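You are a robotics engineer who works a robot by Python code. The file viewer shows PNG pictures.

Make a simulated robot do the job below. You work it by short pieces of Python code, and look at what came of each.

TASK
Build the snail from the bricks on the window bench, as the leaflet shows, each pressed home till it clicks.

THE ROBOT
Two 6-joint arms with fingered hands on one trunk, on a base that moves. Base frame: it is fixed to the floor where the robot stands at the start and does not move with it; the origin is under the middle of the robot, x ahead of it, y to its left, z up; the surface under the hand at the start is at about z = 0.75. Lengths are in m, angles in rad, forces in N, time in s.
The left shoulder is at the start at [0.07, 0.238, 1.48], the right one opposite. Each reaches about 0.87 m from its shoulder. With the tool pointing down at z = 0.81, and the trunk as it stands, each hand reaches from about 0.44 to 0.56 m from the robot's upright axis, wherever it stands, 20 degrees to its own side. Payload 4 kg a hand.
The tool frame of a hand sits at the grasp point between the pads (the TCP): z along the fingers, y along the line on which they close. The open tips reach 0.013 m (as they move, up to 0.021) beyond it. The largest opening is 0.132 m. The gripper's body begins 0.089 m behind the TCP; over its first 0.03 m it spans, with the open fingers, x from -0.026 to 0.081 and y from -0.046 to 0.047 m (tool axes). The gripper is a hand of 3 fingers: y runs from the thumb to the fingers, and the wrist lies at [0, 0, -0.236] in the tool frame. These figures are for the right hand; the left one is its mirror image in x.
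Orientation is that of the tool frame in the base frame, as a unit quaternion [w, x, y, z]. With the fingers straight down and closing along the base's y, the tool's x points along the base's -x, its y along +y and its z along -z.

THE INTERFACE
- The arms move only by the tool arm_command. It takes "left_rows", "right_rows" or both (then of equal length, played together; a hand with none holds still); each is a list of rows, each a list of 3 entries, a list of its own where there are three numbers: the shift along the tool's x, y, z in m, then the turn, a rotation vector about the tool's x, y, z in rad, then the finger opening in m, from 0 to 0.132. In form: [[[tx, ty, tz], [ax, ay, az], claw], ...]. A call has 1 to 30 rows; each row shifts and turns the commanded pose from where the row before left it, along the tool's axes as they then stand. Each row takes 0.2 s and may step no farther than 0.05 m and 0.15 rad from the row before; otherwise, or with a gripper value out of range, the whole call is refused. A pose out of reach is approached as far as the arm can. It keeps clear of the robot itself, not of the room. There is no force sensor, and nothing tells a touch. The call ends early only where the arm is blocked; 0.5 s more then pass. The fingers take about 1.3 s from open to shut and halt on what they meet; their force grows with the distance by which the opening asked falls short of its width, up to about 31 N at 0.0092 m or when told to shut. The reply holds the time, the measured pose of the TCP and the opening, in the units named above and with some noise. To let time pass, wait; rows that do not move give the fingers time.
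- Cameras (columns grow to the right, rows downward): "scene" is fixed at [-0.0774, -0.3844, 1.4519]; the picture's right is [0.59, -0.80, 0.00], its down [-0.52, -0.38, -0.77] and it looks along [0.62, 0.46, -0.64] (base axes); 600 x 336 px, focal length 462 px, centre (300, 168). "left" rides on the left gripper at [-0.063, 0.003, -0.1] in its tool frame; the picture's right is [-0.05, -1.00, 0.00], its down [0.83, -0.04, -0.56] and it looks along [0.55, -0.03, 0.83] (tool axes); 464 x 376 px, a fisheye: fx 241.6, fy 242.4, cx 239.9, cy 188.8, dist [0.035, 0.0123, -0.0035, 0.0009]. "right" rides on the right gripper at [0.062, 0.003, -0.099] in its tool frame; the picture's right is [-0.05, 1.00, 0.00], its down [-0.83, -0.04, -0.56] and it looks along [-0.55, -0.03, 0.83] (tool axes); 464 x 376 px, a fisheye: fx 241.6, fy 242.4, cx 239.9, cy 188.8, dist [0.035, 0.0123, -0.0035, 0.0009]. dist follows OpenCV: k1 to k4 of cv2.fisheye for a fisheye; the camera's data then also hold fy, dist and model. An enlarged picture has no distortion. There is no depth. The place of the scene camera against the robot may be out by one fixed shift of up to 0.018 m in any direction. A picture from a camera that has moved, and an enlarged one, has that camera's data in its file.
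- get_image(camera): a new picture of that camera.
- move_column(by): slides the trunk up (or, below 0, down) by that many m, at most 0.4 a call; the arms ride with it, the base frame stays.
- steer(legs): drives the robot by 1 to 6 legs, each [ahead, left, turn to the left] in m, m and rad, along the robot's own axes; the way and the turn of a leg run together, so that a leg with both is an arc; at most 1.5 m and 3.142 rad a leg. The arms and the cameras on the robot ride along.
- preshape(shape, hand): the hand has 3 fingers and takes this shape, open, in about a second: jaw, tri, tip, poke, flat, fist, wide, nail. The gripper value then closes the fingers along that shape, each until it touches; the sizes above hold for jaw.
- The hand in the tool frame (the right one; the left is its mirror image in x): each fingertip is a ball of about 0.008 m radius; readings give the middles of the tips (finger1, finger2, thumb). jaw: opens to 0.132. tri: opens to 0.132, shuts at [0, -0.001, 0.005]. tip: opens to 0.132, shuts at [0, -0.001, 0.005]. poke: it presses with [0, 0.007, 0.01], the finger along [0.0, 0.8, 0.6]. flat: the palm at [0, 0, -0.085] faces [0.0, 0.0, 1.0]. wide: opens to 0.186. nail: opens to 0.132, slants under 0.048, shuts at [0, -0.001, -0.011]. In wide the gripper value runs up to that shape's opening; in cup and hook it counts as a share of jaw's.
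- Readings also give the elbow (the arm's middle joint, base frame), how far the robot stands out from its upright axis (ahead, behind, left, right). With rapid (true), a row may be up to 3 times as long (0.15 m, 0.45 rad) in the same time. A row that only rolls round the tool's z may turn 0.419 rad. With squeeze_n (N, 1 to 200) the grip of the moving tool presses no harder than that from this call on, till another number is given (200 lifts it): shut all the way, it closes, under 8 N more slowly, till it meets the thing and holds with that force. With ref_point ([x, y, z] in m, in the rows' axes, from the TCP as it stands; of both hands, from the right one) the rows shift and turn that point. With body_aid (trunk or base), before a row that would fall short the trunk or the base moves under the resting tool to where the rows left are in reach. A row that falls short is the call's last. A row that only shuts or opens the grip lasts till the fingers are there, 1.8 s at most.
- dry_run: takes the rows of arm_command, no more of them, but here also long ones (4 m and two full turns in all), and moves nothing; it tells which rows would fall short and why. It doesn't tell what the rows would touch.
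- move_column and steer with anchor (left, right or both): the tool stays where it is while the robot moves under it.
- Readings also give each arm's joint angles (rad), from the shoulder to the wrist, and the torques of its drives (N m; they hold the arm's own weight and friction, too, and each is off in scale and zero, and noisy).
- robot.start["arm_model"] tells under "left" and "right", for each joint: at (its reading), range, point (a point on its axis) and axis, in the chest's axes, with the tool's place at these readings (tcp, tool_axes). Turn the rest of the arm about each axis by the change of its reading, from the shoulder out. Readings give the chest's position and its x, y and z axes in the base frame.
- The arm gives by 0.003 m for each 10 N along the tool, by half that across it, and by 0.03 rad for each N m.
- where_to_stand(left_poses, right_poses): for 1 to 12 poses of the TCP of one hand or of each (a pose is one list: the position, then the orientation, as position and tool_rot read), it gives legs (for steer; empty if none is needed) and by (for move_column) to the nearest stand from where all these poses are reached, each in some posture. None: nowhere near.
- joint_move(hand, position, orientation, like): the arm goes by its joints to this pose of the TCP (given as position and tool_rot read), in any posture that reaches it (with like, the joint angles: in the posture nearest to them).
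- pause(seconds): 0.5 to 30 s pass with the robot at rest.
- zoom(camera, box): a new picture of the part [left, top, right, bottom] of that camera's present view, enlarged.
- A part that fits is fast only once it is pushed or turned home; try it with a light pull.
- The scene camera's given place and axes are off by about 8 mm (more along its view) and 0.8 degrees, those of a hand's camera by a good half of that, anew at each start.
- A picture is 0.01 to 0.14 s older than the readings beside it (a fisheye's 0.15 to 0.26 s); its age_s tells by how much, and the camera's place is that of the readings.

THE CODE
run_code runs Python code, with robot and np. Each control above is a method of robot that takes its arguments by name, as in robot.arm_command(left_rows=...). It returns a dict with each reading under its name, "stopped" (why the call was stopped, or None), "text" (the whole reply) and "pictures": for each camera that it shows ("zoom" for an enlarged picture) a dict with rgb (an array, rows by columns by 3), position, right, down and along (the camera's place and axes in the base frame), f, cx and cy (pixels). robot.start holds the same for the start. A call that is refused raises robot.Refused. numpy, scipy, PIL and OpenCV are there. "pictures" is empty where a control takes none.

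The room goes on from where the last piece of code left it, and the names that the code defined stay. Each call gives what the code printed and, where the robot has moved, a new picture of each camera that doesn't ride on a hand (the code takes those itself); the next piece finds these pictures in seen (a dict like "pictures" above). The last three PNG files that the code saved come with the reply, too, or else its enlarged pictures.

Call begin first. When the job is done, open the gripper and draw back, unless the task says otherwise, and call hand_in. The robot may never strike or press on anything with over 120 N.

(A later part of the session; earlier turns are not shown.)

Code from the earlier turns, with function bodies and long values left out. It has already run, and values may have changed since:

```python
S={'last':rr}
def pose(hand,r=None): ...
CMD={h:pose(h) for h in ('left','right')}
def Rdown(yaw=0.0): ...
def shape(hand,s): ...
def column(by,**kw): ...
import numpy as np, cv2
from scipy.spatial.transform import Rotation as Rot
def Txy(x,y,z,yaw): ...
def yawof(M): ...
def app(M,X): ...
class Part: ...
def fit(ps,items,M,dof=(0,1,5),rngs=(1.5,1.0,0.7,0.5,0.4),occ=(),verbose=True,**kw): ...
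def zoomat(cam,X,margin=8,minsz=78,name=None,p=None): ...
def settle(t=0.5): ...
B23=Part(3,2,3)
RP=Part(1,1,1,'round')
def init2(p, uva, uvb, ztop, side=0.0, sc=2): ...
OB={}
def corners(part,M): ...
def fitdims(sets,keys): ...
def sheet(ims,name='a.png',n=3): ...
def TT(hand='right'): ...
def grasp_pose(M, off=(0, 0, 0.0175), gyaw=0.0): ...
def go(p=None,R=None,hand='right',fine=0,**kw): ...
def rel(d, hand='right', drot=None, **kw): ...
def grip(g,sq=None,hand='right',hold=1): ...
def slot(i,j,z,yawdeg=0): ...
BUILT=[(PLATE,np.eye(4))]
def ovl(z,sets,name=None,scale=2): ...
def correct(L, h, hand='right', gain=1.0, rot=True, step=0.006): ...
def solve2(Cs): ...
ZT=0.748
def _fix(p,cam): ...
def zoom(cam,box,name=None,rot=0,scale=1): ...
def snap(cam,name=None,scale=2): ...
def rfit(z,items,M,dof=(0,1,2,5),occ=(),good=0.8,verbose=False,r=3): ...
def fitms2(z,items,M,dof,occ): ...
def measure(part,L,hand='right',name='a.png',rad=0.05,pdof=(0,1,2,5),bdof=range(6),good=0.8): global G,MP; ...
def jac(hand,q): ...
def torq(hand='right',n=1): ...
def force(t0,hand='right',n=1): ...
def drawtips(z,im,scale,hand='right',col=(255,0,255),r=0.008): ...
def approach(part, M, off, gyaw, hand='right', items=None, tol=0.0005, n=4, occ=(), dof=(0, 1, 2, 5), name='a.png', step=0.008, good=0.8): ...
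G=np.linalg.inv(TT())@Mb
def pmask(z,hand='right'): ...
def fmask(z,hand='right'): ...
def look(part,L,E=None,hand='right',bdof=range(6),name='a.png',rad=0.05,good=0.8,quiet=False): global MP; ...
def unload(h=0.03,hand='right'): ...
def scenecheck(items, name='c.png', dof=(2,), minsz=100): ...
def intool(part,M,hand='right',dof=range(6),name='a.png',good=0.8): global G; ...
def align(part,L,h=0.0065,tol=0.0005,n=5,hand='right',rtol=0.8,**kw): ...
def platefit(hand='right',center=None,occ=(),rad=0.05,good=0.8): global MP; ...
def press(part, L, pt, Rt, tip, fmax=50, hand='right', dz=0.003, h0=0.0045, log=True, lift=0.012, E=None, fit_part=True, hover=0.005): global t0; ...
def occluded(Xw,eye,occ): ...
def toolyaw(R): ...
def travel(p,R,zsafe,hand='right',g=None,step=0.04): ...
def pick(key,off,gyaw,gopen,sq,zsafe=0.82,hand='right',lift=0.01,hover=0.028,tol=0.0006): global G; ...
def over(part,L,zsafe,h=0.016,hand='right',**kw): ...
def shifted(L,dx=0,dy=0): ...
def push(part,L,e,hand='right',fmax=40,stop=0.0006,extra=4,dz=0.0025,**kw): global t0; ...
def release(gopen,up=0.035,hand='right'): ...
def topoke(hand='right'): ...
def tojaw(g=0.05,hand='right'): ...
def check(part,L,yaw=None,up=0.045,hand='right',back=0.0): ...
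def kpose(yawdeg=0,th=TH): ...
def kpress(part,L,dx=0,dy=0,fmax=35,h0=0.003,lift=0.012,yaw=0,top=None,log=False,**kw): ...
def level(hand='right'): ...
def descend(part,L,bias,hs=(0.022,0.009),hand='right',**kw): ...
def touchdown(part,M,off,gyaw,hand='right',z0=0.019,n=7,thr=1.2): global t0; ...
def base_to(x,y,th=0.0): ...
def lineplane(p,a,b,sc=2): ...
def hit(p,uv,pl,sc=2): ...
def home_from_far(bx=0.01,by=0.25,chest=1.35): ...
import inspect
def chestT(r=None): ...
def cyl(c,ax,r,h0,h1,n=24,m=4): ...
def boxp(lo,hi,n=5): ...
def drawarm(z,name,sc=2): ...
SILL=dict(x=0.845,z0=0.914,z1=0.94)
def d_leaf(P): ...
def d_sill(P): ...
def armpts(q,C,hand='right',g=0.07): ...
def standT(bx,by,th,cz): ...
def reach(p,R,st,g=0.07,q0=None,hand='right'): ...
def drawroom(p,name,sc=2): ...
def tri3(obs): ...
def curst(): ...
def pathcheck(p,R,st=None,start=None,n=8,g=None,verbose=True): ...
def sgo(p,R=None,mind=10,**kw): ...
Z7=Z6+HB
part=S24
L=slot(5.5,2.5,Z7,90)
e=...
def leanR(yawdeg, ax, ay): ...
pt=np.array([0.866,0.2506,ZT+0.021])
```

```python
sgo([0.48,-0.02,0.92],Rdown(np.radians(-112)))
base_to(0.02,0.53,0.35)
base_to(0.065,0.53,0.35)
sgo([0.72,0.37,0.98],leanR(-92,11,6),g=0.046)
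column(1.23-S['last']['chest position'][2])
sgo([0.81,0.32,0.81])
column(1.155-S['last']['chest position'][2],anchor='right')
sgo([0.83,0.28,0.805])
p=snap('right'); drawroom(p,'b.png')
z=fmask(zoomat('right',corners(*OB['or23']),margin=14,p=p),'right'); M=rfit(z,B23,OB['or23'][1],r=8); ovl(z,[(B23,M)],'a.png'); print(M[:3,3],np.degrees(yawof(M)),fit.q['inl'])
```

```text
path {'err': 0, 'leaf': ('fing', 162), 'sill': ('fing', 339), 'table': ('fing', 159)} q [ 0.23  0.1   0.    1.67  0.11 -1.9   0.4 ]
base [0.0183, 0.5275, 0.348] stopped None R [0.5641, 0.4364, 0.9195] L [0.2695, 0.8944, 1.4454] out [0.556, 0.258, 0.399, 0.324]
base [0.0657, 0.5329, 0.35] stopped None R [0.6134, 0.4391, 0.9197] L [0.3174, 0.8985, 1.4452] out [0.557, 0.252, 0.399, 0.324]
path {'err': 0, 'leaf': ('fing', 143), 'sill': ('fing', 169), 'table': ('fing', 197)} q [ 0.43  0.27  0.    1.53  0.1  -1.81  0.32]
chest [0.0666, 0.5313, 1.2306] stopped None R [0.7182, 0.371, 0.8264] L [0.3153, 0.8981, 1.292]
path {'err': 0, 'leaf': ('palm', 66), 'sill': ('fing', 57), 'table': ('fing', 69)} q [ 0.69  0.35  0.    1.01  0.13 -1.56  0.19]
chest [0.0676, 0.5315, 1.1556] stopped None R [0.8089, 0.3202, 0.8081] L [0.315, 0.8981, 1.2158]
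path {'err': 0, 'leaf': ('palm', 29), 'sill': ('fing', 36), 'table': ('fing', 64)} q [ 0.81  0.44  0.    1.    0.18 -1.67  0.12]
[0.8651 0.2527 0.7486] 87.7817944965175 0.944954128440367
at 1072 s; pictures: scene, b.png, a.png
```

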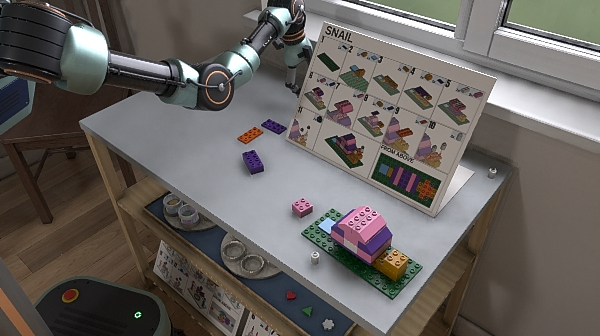

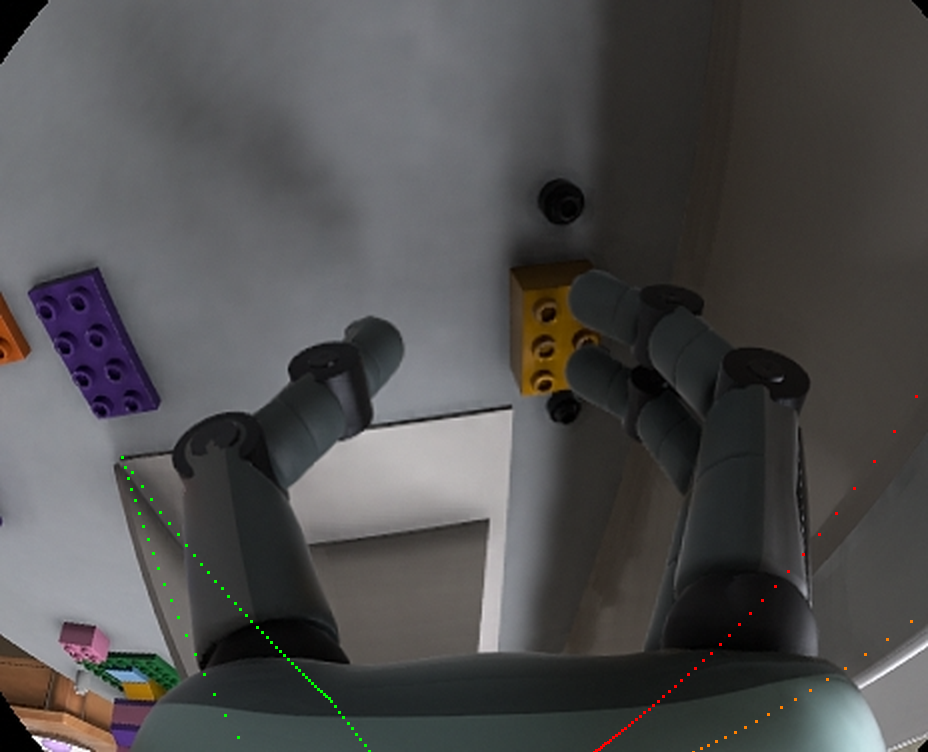

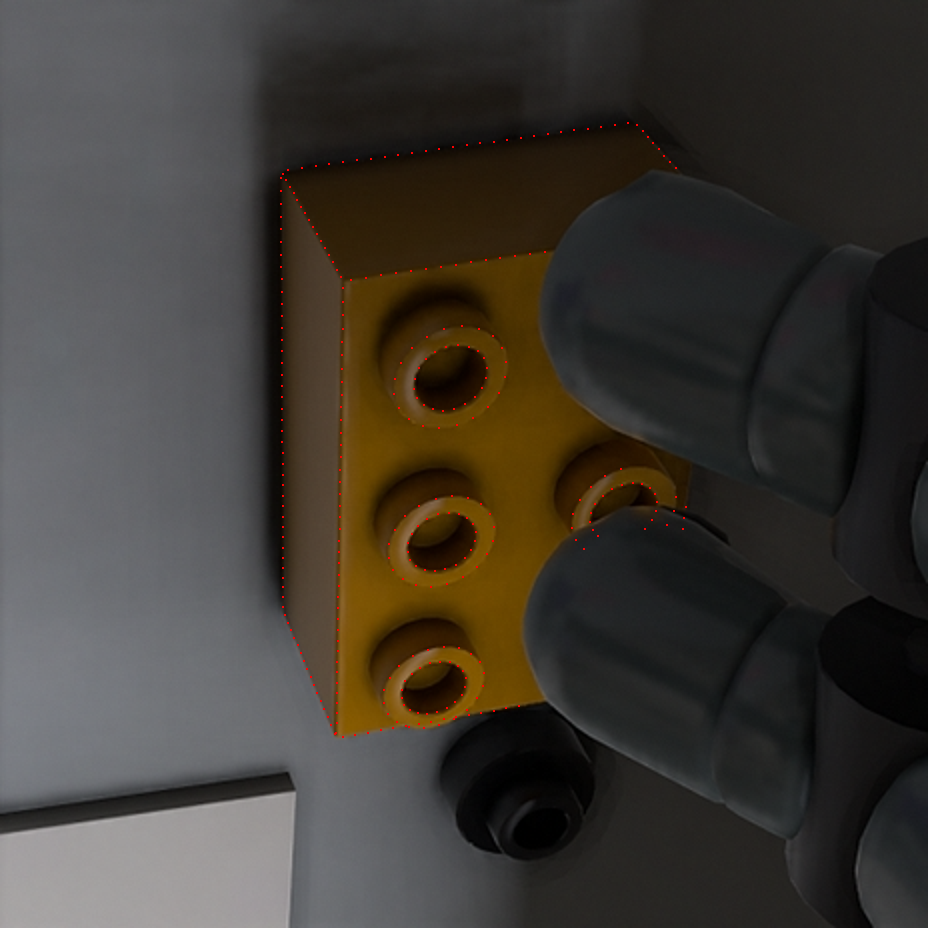

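```python
OB['or23']=[B23,M]; part=B23
column(1.13-S['last']['chest position'][2],anchor='right')
Rl=leanR(np.degrees(yawof(M))-180,9,6)
grip(0.043)
c=M[:3,3].copy(); c[2]=ZT
sgo(c+[-0.002,0,0.045],Rl,mind=4,step=0.012)
t0=torq(n=2)
def servo(part,M,hz,dxy=(0,0),n=2,tol=0.0008,dof=(0,1,2,5),step=0.006,r=2):
    for k in range(n+1):
        z=fmask(zoomat('right',corners(part,M),margin=10),'right'); M=rfit(z,part,M,dof=dof)
        d=M[:3,3]+[dxy[0],dxy[1],hz]-TT('right')[:3,3]; F=force(t0,n=1)
        print('  to go',np.round(d*1000,1),'inl %.2f/%d'%(fit.q['inl'],fit.q['n']),'F',F.round(1),'part',np.round(M[:3,3]*1000,1))
        if np.abs(d).max()<tol or k==n or F[2]>2.5: break
        rel(d if k==0 else 0.8*d,step=step); settle()
        if S['bad']: break
    ovl(z,[(part,M)],'a.png'); return M
M=servo(part,M,0.032,(-0.001,0),n=1)
M=servo(part,M,0.0225,(-0.001,0),n=2)
p=snap('right'); drawroom(p,'b.png')
```

```text
chest [0.0668, 0.5305, 1.1309] stopped None R [0.8302, 0.2811, 0.8041] L [0.3153, 0.8983, 1.19]
grip 0.0436 [[12.8, 30.2, 4.9], [-12.9, 30.2, 4.7], [0.0, -31.1, 3.9]]
path {'err': 0, 'leaf': ('wrist', 20), 'sill': ('fing', 4), 'table': ('fing', 54)} q [ 1.06  0.45  0.    0.58  0.11 -1.53  0.01]
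  to go [ 2.8 -2.2 -7.9] inl 0.95/333 F [-0.1  0.3  0.5] part [867.3 252.1 748.9]
  to go [-1.8  0.6 -2.3] inl 0.89/333 F [ 2.1 -2.4  2.5] part [865.5 252.8 747.9]
  to go [ -1.8   0.6 -11.8] inl 0.92/333 F [ 2.1 -2.4  2.5] part [865.5 252.8 747.9]
at 1077 s; pictures: scene, a.png, b.png
```

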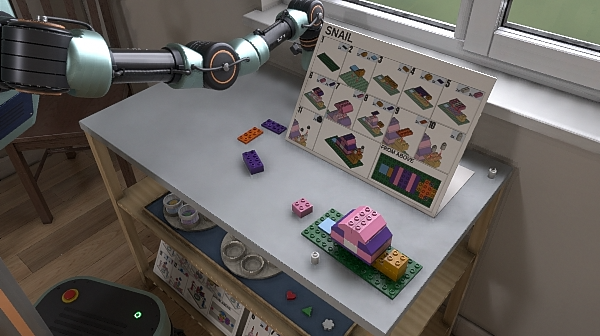

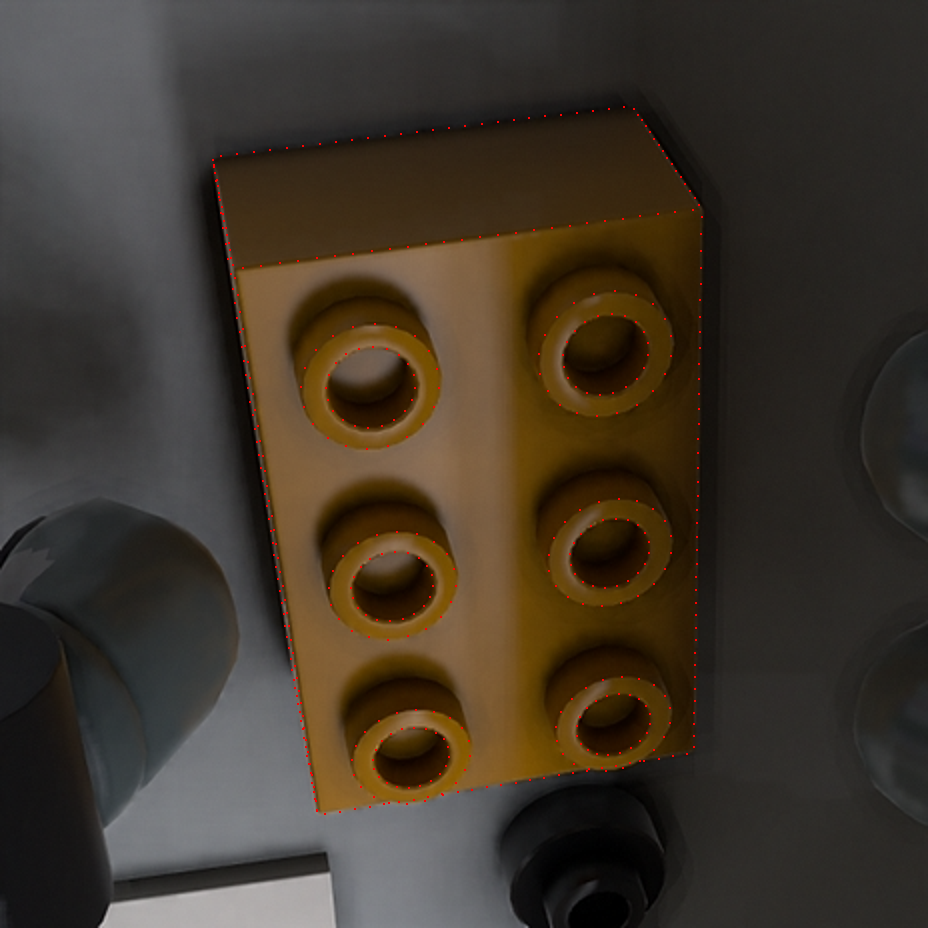

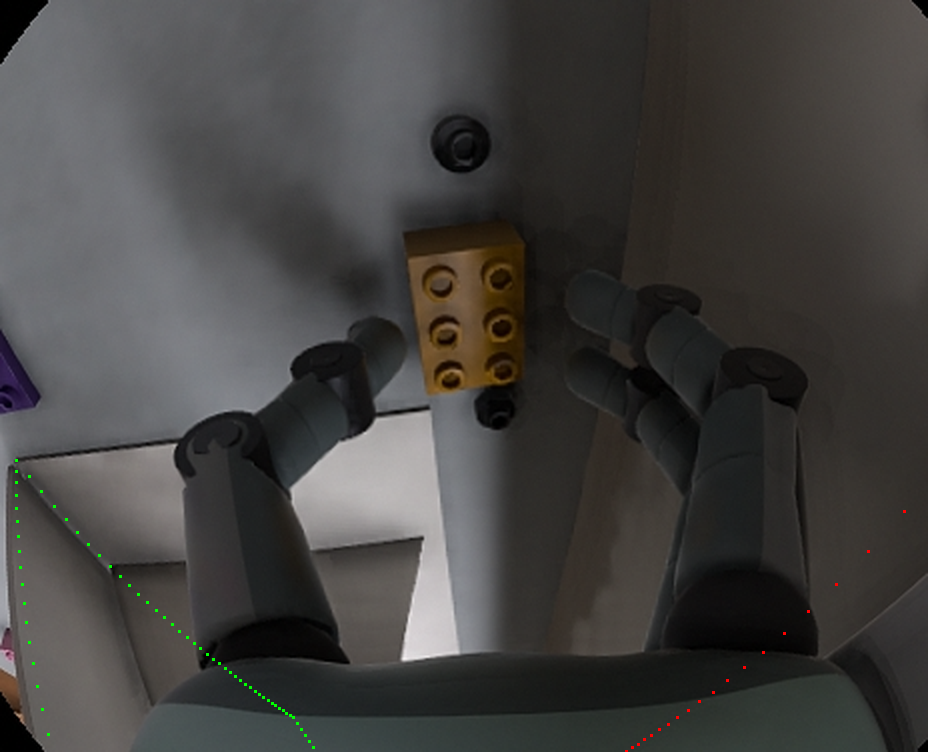

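```python
print(force(t0,n=3).round(1)); t0=torq(n=3)
for k in range(4):
    z=fmask(zoomat('right',corners(part,M),margin=10),'right'); M=rfit(z,part,M,dof=(0,1,2,5))
    d=M[:3,3]+[-0.001,0,0.0225]-TT('right')[:3,3]; F=force(t0,n=2)
    print('to go',np.round(d*1000,1),'F',F.round(1),'lag',np.round((CMD['right'][0]-pose('right')[0])*1000,1),S['last']['right_joint angles'])
    if abs(d[2])<0.0006 or np.linalg.norm(F)>6: break
    d[2]=max(d[2],-0.0035); d[:2]*=0.7
    rel(d,step=0.004); settle()
z=fmask(zoomat('right',corners(part,M),margin=10),'right'); M=rfit(z,part,M,dof=(0,1,2,5))
print('to go',np.round((M[:3,3]+[-0.001,0,0.0225]-TT('right')[:3,3])*1000,1),force(t0,n=2).round(1))
p=snap('right'); drawroom(p,'b.png')
```

```text
[ 1.7 -2.3  3. ]
to go [ -1.8   0.5 -11.4] F [ 0.1  0.1 -0.1] lag [-0.4 -1.8  3. ] [1.023, 0.456, 0.0, 0.618, 0.133, -1.496, 0.017]
to go [ -1.6   0.4 -10.9] F [ 3.1 -1.6  3.7] lag [-1.  -0.5 -0.3] [1.03, 0.456, 0.0, 0.607, 0.131, -1.496, 0.014]
to go [-1.2  0.8 -8.3] F [ 3.3 -1.9  4.4] lag [-3.6 -0.1 -1.1] [1.03, 0.456, 0.0, 0.597, 0.133, -1.489, 0.014]
to go [ 0.4  0.8 -3.9] F [ 4.2 -2.3  3.1] lag [-2.5  0.   0.9] [1.031, 0.452, 0.0, 0.585, 0.129, -1.485, 0.014]
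to go [-0.7  0.4 -1.5] [ 4.  -2.4  3.9]
at 1086 s; pictures: scene, b.png
```

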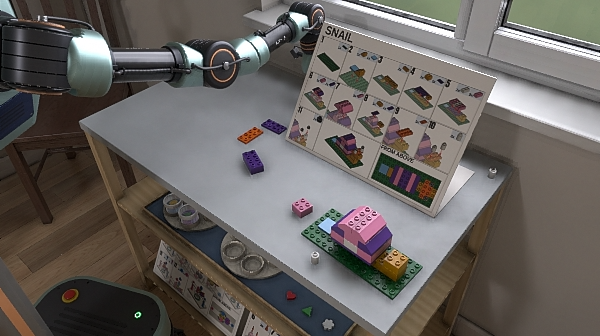

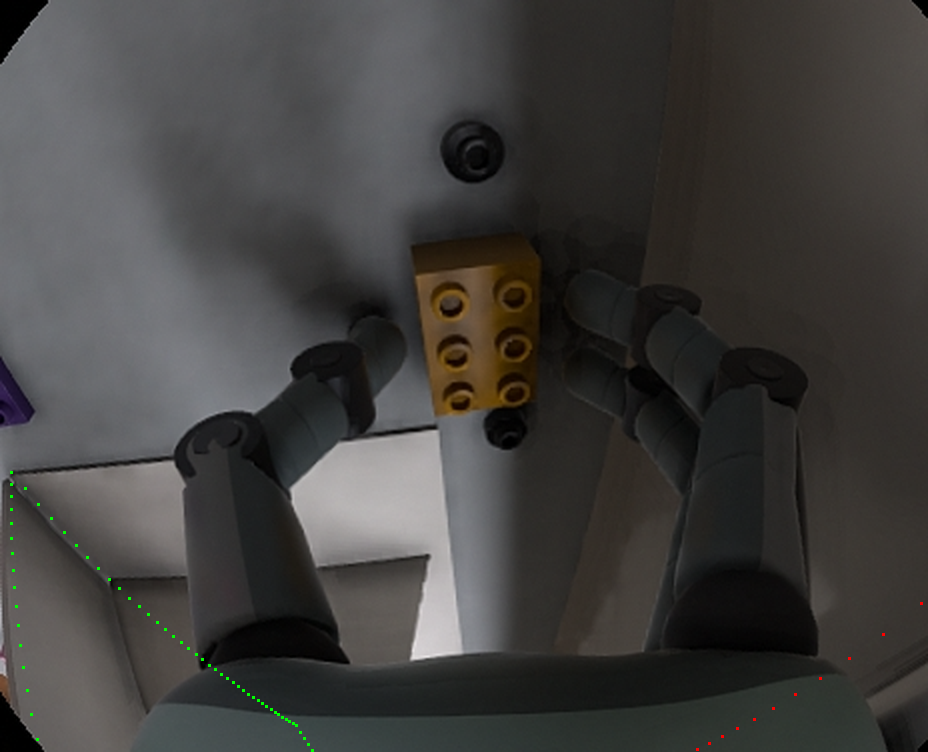

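```python
rel([-0.0005,0.0003,-0.0015],step=0.004); settle()
grip(0.0,6); settle(); M=intool(part,M)
rel([0,0,0.003],step=0.004); settle(); M=intool(part,TT('right')@G)
print(np.degrees(M[:2,2]))
p=snap('right','b.png')
```

```text
grip 0.029 [[11.3, 22.3, 5.0], [-12.1, 23.3, 5.1], [0.5, -22.9, 4.0]]
in tool [ 2.4 -2.1 20.7] tilt [-6.1  9.6] yaw -0.0 world [865.7 252.2 748.3] inl 0.96/303
in tool [ 2.  -2.1 21.2] tilt [-5.8  9.8] yaw 0.1 world [866.3 252.7 749.1] inl 0.94/303
[ 0.0842 -0.2331]
at 1090 s; pictures: scene, a.png, b.png
```

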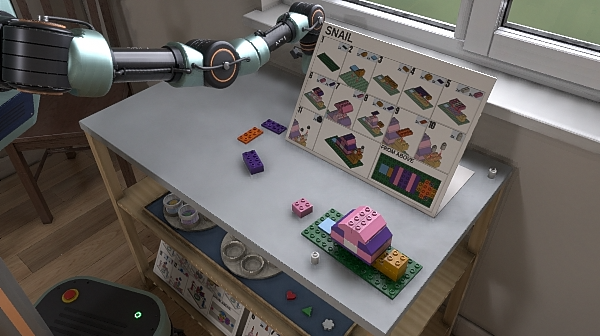

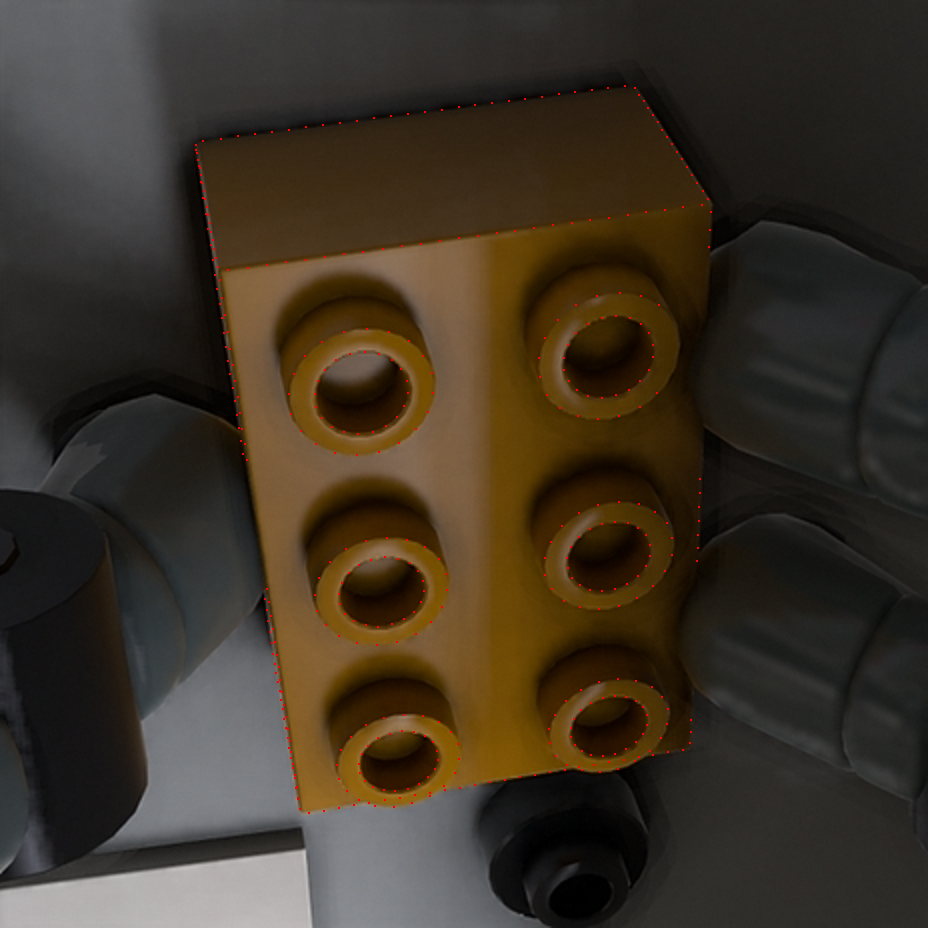

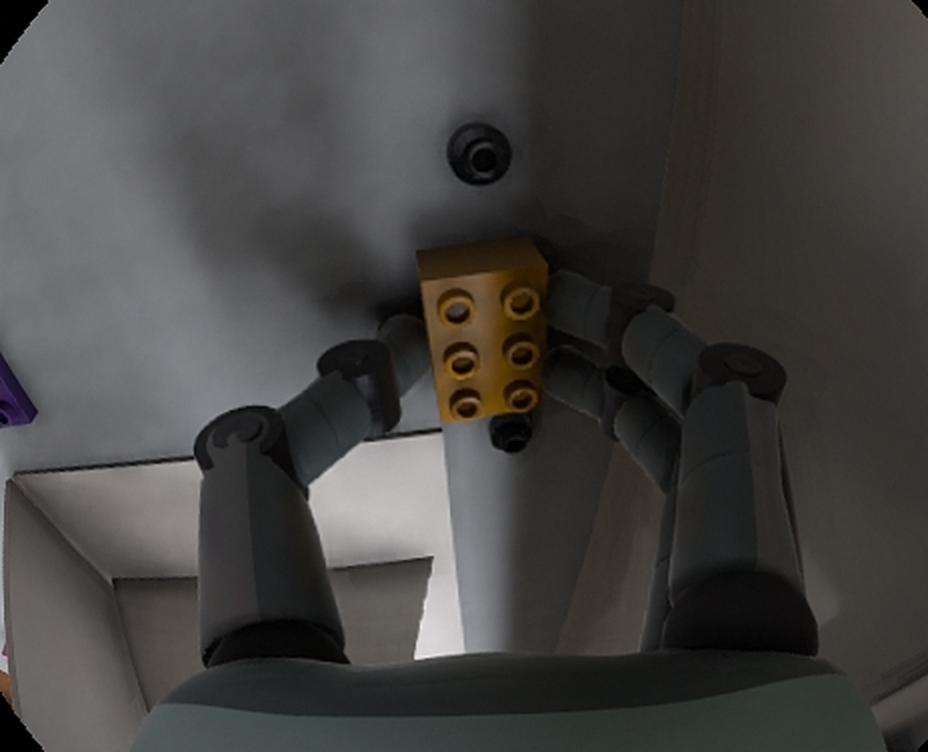

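```python
S['bad']=False
rel([0,0,0.003],step=0.004)
pathcheck(CMD['right'][0]+[-0.055,0.008,0],CMD['right'][1])
rel([-0.055,0.008,0],step=0.012); settle(); M=intool(part,TT('right')@G)
w=pathcheck([0.735,0.45,CMD['right'][0][2]],CMD['right'][1])
if w['err']>0.5: raise RuntimeError('reach')
rel(np.r_[[0.735,0.45]-CMD['right'][0][:2],0],step=0.02); settle(); M=intool(part,TT('right')@G)
rel([0,0,ZT+0.0003-M[2,3]],step=0.004); settle(); M=intool(part,TT('right')@G)
grip(0.046); settle(); rel([0,0,0.04],step=0.01); settle()
z=fmask(zoomat('right',corners(part,M),margin=10),'right'); M=rfit(z,part,M,dof=(0,1,2,5)); ovl(z,[(part,M)],'a.png'); print(M[:3,3],np.degrees(yawof(M)),fit.q['inl'])
OB['or23']=[B23,M]
```

```text
path {'err': 0, 'leaf': ('palm', 8), 'sill': ('palm', 19), 'table': ('fing', 38)} q [ 0.75  0.48  0.    1.07  0.24 -1.72  0.13]
in tool [ 2.  -2.  21.1] tilt [-5.8  9.6] yaw 0.1 world [808.6 259.8 756.5] inl 0.92/303
path {'err': 0, 'leaf': ('palm', 30), 'sill': ('palm', 78), 'table': ('fing', 38)} q [ 0.64  0.07  0.    1.39 -0.1  -1.91  0.31]
in tool [ 2.  -2.  21.3] tilt [-5.9  9.6] yaw 0.1 world [736.8 448.8 755.1] inl 0.91/303
in tool [ 1.8 -2.1 21.2] tilt [-5.2  9.2] yaw 0.3 world [737.3 449.8 748.2] inl 0.92/300
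grip 0.0447 [[12.5, 31.3, 6.1], [-11.8, 30.6, 4.8], [0.3, -32.1, 4.6]]
[0.7374 0.45   0.7484] 88.41940974943344 0.9501661129568106
at 1102 s; pictures: scene, a.png
```

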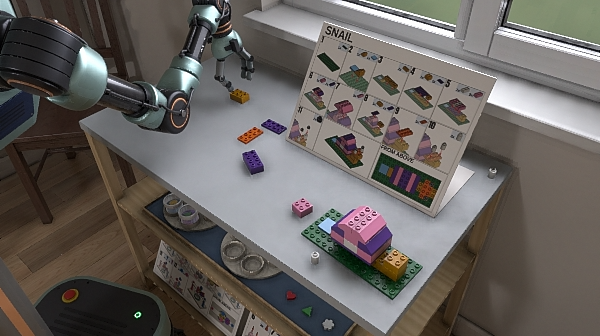

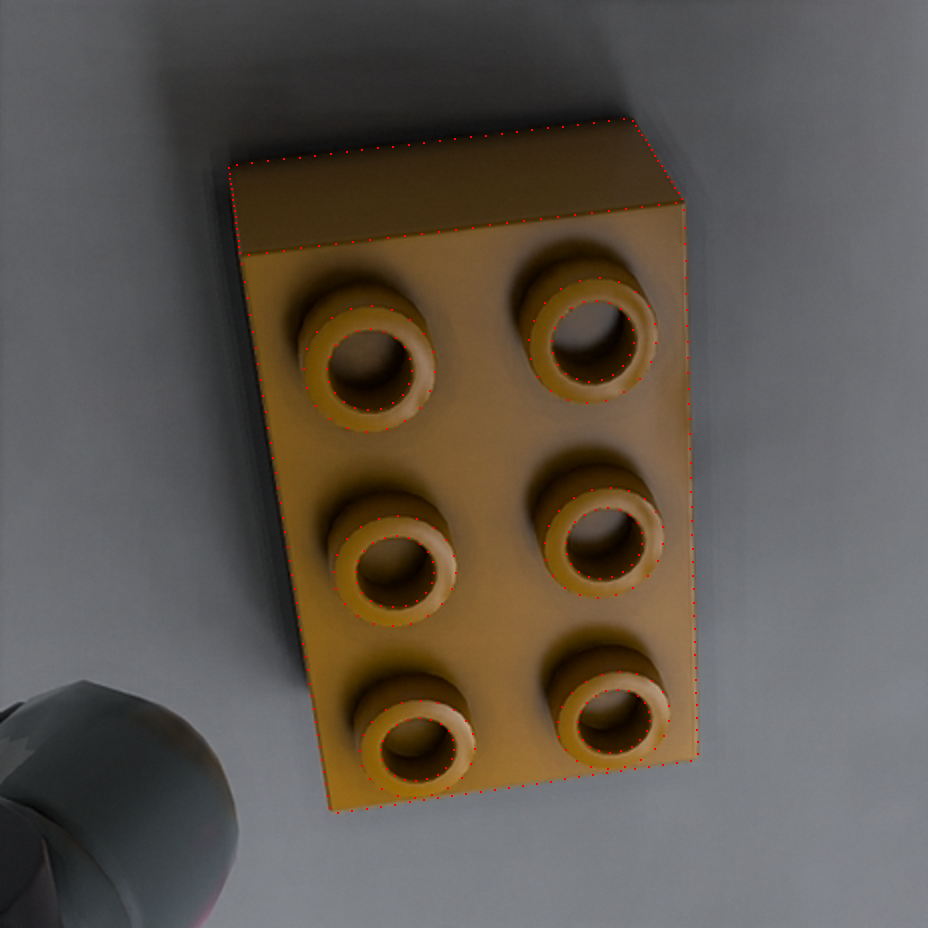

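```python
SILL['x']=0.914
sgo([0.77,0.38,0.815],leanR(-92,9,0))
r=shape('right','nail'); settle()
ims=[]
for g in (0.04,0.026,0.016):
    grip(g,5); settle(); print(g,S['last']['right_grip_width'],np.round(np.array(S['last']['right_fingertips'])*1000,1).tolist())
    if g==0.026: z=zoom('scene',[250,50,330,95],'a.png',0,2); z=zoom('right',[160,100,320,260],'b.png',0,2)
z=zoom('right',[160,100,320,260],'c.png',0,2)
```

```text
path {'err': 0, 'leaf': ('palm', 112), 'sill': ('fing', 102), 'table': ('fing', 72)} q [ 0.71  0.31  0.    1.35  0.22 -1.92  0.29]
grip 0.0401 [[11.8, 28.2, -10.8], [-11.8, 26.9, -10.8], [0.2, -29.3, -12.1]]
0.04 0.04 [[11.8, 28.2, -10.8], [-11.8, 26.9, -10.8], [-0.1, -28.7, -10.9]]
grip 0.0266 [[12.1, 20.6, -11.9], [-12.3, 21.1, -11.0], [-0.3, -23.4, -12.2]]
0.026 0.0262 [[12.1, 20.6, -11.9], [-12.3, 21.1, -11.0], [-0.3, -23.4, -12.2]]
grip 0.0157 [[12.4, 16.4, -11.3], [-12.1, 16.2, -11.2], [0.6, -17.4, -12.4]]
0.016 0.0157 [[13.0, 15.6, -9.3], [-12.1, 16.2, -11.2], [0.6, -17.4, -12.4]]
at 1112 s; pictures: scene, a.png, b.png, c.png
```

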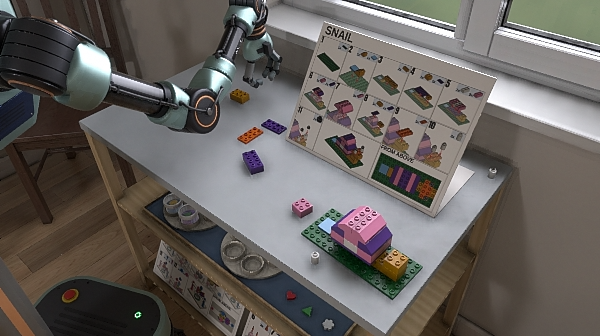

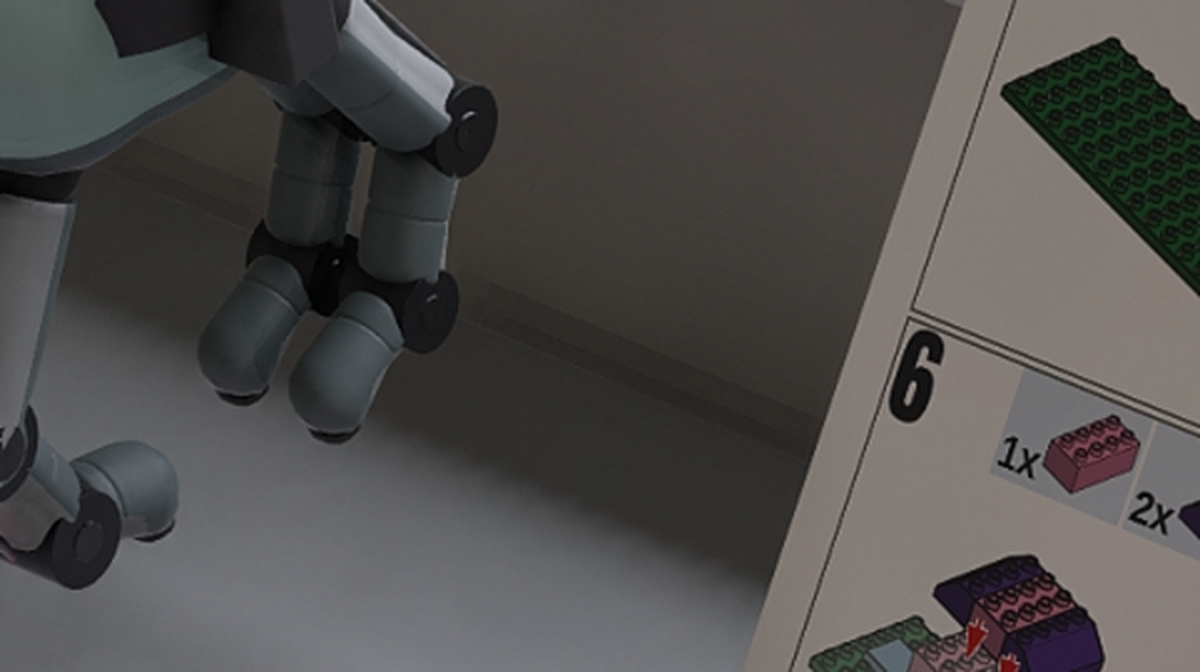

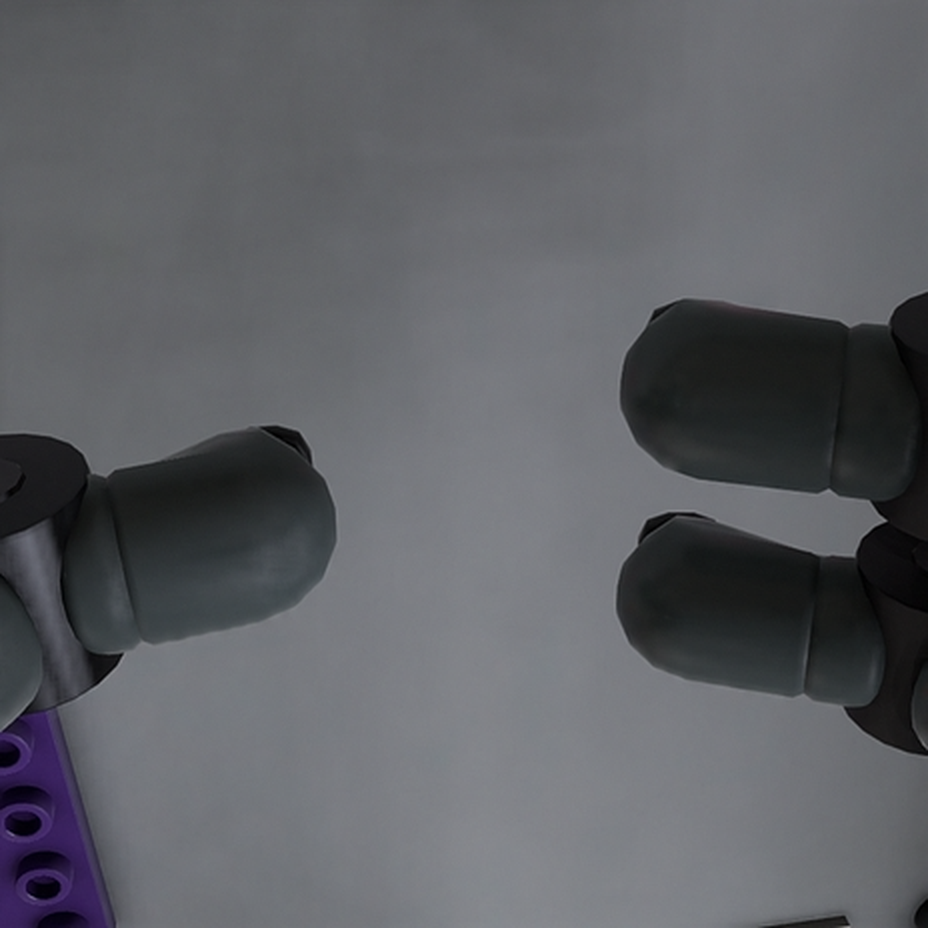

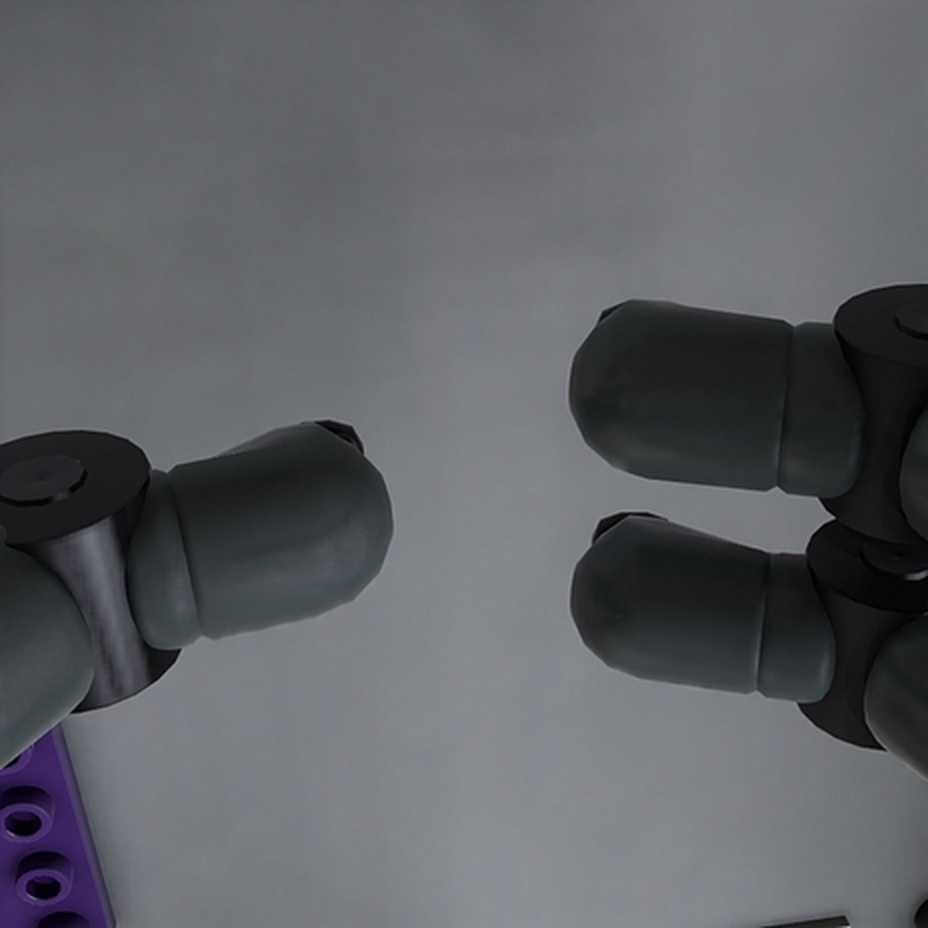

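```python
tojaw(0.0)
grip(0.0,5); settle()
def rakeR(A,th):
    a=np.radians(A); t=np.tan(np.radians(th))
    return leanR(A-215.2,np.degrees(np.arctan(-t*np.cos(a))),np.degrees(np.arctan(t*np.sin(a))))
VT=np.array([0.006,-0.0005,0.0045])   # middle between finger1 and thumb balls (tool frame)
def rakeP(c,A,R,back=0.018,h=0.0135):
    a=np.radians(A); return np.array([c[0]-back*np.cos(a),c[1]-back*np.sin(a),ZT+h])-R@VT
for c,A,th in [((0.8686,0.30),135,20),((0.8686,0.30),140,22),((0.8716,0.2014),118,25),((0.8716,0.2014),122,28),((0.8716,0.2014),125,30)]:
    R=rakeR(A,th); 
    for dz in (0,0.02):
        q,er,a,b,cc=reach(rakeP(c,A,R)+[0,0,dz],R,curst(),g=0.0); print(c,A,th,dz,np.round(q,2),'err %.1f'%(er*1000),a,b,cc)
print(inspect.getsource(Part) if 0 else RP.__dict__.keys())
R=rakeR(140,22)
sgo([0.835,0.30,0.80],R)
p=snap('right'); drawroom(p,'b.png')
Mk1=Txy(0.8686,0.30,ZT,0); Mk2=Txy(0.8716,0.2014,ZT,0)
z=fmask(zoomat('right',corners(RP,Mk1),margin=10,p=p),'right'); M=rfit(z,RP,Mk1,r=5,dof=(0,1)); ovl(z,[(RP,M)],'a.png'); print(M[:3,3],fit.q['inl'],fit.q['n'])
```

```text
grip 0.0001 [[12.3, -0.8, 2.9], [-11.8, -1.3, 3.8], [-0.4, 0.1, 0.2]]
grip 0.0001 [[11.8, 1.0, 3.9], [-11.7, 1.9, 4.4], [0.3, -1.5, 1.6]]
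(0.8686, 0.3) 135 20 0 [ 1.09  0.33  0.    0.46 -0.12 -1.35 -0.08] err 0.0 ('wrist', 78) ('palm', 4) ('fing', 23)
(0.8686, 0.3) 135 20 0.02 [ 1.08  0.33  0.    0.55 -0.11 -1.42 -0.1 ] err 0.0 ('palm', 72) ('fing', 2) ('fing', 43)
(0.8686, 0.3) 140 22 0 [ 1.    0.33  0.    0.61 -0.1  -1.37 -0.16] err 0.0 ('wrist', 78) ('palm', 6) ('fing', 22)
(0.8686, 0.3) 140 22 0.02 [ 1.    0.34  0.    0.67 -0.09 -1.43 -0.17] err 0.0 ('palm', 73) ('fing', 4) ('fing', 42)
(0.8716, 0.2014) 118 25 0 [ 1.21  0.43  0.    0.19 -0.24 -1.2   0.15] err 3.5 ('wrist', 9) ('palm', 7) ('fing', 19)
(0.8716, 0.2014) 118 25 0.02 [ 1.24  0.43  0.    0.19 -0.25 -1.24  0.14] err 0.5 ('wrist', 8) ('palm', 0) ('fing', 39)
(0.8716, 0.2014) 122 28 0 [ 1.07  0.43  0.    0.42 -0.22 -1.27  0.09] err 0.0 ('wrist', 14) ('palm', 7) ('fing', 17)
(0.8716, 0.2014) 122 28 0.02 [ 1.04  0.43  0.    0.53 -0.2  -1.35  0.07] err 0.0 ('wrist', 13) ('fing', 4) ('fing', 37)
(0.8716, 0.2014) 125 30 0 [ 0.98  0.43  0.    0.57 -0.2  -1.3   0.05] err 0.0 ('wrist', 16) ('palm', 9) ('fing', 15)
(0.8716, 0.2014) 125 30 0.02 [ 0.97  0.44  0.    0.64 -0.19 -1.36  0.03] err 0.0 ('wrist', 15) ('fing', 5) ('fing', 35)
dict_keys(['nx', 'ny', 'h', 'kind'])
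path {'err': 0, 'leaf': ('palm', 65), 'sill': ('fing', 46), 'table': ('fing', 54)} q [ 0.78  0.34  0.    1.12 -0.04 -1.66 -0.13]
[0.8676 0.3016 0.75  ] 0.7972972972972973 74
at 1122 s; pictures: scene, b.png, a.png
```

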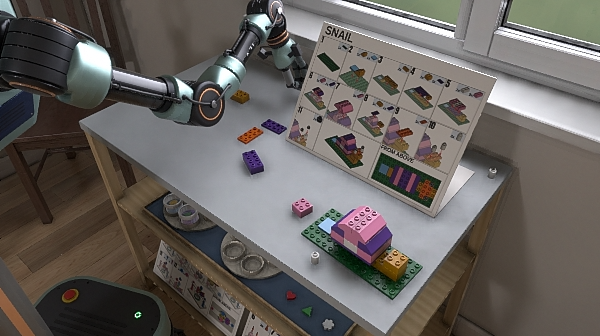

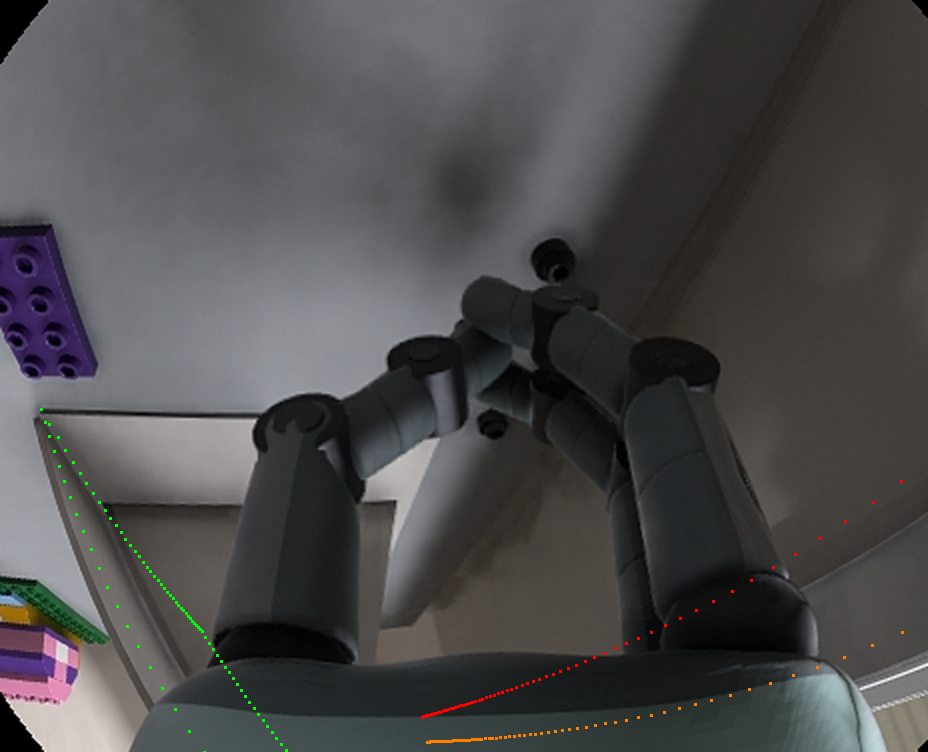

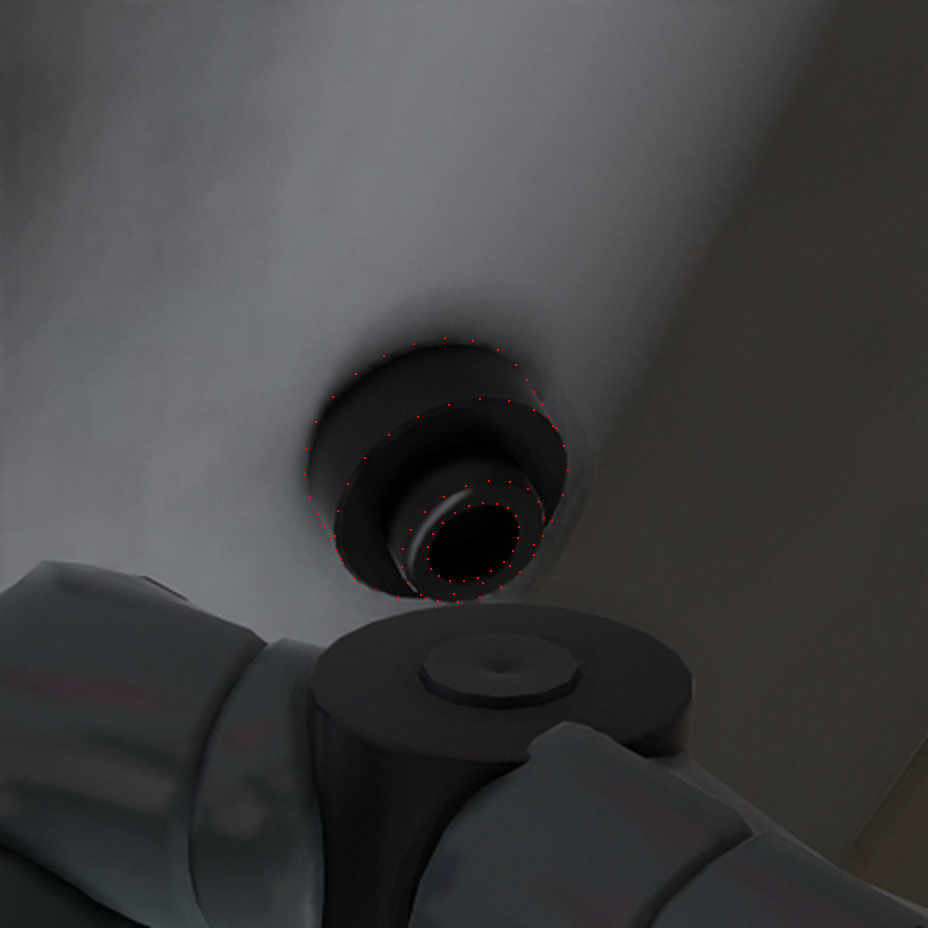

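```python
SILL.update(z0=0.872,z1=0.902)
Mk1=M.copy(); Mk1[2,3]=ZT
grip(0.001,5); settle(); print(S['last']['right_fingertips'])
for c,A,th in [((0.8686,0.30),150,25),((0.8686,0.30),150,30),((0.8686,0.30),160,28),((0.8716,0.2014),125,34),((0.8716,0.2014),125,38),((0.8716,0.2014),130,36),((0.8716,0.2014),120,38)]:
    R=rakeR(A,th); 
    for dz in (0,0.012):
        q,er,a,b,cc=reach(rakeP(c,A,R)+[0,0,dz],R,curst(),g=0.0); print(c,A,th,dz,np.round(q,2),'err %.1f'%(er*1000),a,b,cc)
```

```text
grip 0.0001 [[11.3, 2.2, 4.2], [-11.8, 2.5, 4.7], [-0.4, -2.0, 2.4]]
[[0.0113, 0.0022, 0.0042], [-0.0118, 0.0025, 0.0047], [0.0012, -0.0017, 0.0031]]
(0.8686, 0.3) 150 25 0 [ 0.89  0.35  0.    0.8  -0.04 -1.36 -0.32] err 0.0 ('wrist', 73) ('palm', 12) ('fing', 19)
(0.8686, 0.3) 150 25 0.012 [ 0.89  0.35  0.    0.83 -0.04 -1.39 -0.32] err 0.0 ('palm', 73) ('palm', 11) ('fing', 31)
(0.8686, 0.3) 150 30 0 [ 0.8   0.34  0.    0.92 -0.09 -1.34 -0.28] err 0.0 ('palm', 77) ('palm', 20) ('fing', 15)
(0.8686, 0.3) 150 30 0.012 [ 0.81  0.34  0.    0.95 -0.09 -1.37 -0.29] err 0.0 ('palm', 73) ('fing', 18) ('fing', 27)
(0.8686, 0.3) 160 28 0 [ 0.8   0.37  0.    0.93  0.04 -1.32 -0.48] err 0.0 ('wrist', 64) ('palm', 18) ('fing', 17)
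(0.8686, 0.3) 160 28 0.012 [ 0.8   0.38  0.    0.96  0.04 -1.36 -0.48] err 0.0 ('wrist', 65) ('fing', 17) ('fing', 29)
(0.8716, 0.2014) 125 34 0 [ 0.91  0.41  0.    0.66 -0.26 -1.3   0.09] err 0.0 ('wrist', 25) ('palm', 14) ('fing', 12)
(0.8716, 0.2014) 125 34 0.012 [ 0.91  0.42  0.    0.7  -0.25 -1.34  0.07] err 0.0 ('wrist', 25) ('fing', 13) ('fing', 24)
(0.8716, 0.2014) 125 38 0 [ 0.86  0.4   0.    0.73 -0.32 -1.29  0.12] err 0.0 ('wrist', 34) ('palm', 19) ('fing', 9)
(0.8716, 0.2014) 125 38 0.012 [ 0.86  0.4   0.    0.77 -0.31 -1.33  0.11] err 0.0 ('wrist', 34) ('fing', 16) ('fing', 21)
(0.8716, 0.2014) 130 36 0 [ 0.83  0.42  0.    0.79 -0.23 -1.29  0.02] err 0.0 ('wrist', 23) ('palm', 17) ('fing', 11)
(0.8716, 0.2014) 130 36 0.012 [ 0.84  0.43  0.    0.82 -0.22 -1.32  0.  ] err 0.0 ('wrist', 22) ('fing', 15) ('fing', 23)
(0.8716, 0.2014) 120 38 0 [ 0.93  0.38  0.    0.62 -0.38 -1.3   0.21] err 0.0 ('wrist', 42) ('palm', 18) ('fing', 9)
(0.8716, 0.2014) 120 38 0.012 [ 0.92  0.38  0.    0.67 -0.37 -1.33  0.2 ] err 0.0 ('palm', 36) ('palm', 15) ('fing', 21)
at 1128 s; pictures: scene
```

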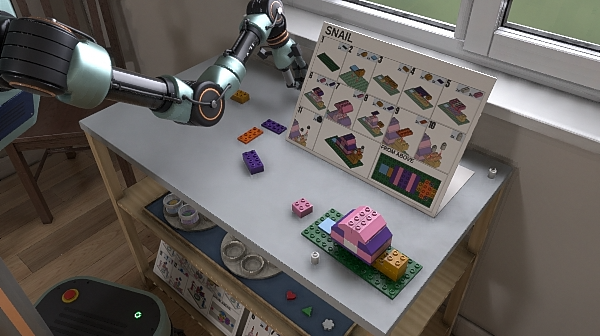

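```python
grip(0.008,5); grip(0.003,5); settle(); tips=np.array(S['last']['right_fingertips']); print(tips)
def rakeR(A,th):
    a=np.radians(A); t=np.tan(np.radians(th))
    return leanR(A-211,np.degrees(np.arctan(-t*np.cos(a))),np.degrees(np.arctan(t*np.sin(a))))
def findk(Mk,r=4,name='a.png',part=RP):
    z=fmask(zoomat('right',corners(part,Mk),margin=16),'right'); M=rfit(z,part,Mk,r=r,dof=(0,1)); q=fit.q
    V=app(TT('right'),VT)[0]
    print('part',np.round(M[:3,3]*1000,1),'inl %.2f/%d'%(q['inl'],q['n']),'| notch',np.round(V*1000,1),'part-notch',np.round((M[:3,3]-V)*1000,1))
    if name: ovl(z,[(part,M)],name)
    M=M.copy(); M[2,3]=ZT; return M
A=155; R=rakeR(A,28)
sgo([0.84,0.30,0.785],R)
sgo(rakeP(Mk1[:3,3],A,R,back=0.019)+[0,0,0.016],R,step=0.012)
sgo(rakeP(Mk1[:3,3],A,R,back=0.019,h=0.0145),R,step=0.006)
Mk1=findk(Mk1); p=snap('right'); drawroom(p,'b.png')
```

```text
grip 0.0065 [[11.9, 11.9, 6.1], [-12.6, 11.6, 5.7], [-0.2, -13.0, 4.4]]
grip 0.005 [[12.3, 7.0, 3.7], [-12.8, 7.2, 4.1], [-0.7, -8.9, 2.1]]
[[ 0.0114  0.0099  0.0056]
 [-0.0119  0.0097  0.0053]
 [ 0.0001 -0.0107  0.0039]]
path {'err': 0, 'leaf': ('palm', 63), 'sill': ('fing', 52), 'table': ('fing', 35)} q [ 0.64  0.37  0.    1.26  0.02 -1.53 -0.41]
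path {'err': 0, 'leaf': ('palm', 64), 'sill': ('fing', 15), 'table': ('fing', 34)} q [ 0.83  0.36  0.    0.94 -0.02 -1.38 -0.46]
path {'err': 0, 'leaf': ('palm', 71), 'sill': ('fing', 16), 'table': ('fing', 19)} q [ 0.82  0.35  0.    0.91 -0.02 -1.34 -0.46]
part [871.7 299.2 746. ] inl 0.82/73 | notch [885.1 294.2 764.2] part-notch [-13.4   4.9 -18.2]
at 1138 s; pictures: scene, a.png, b.png
```

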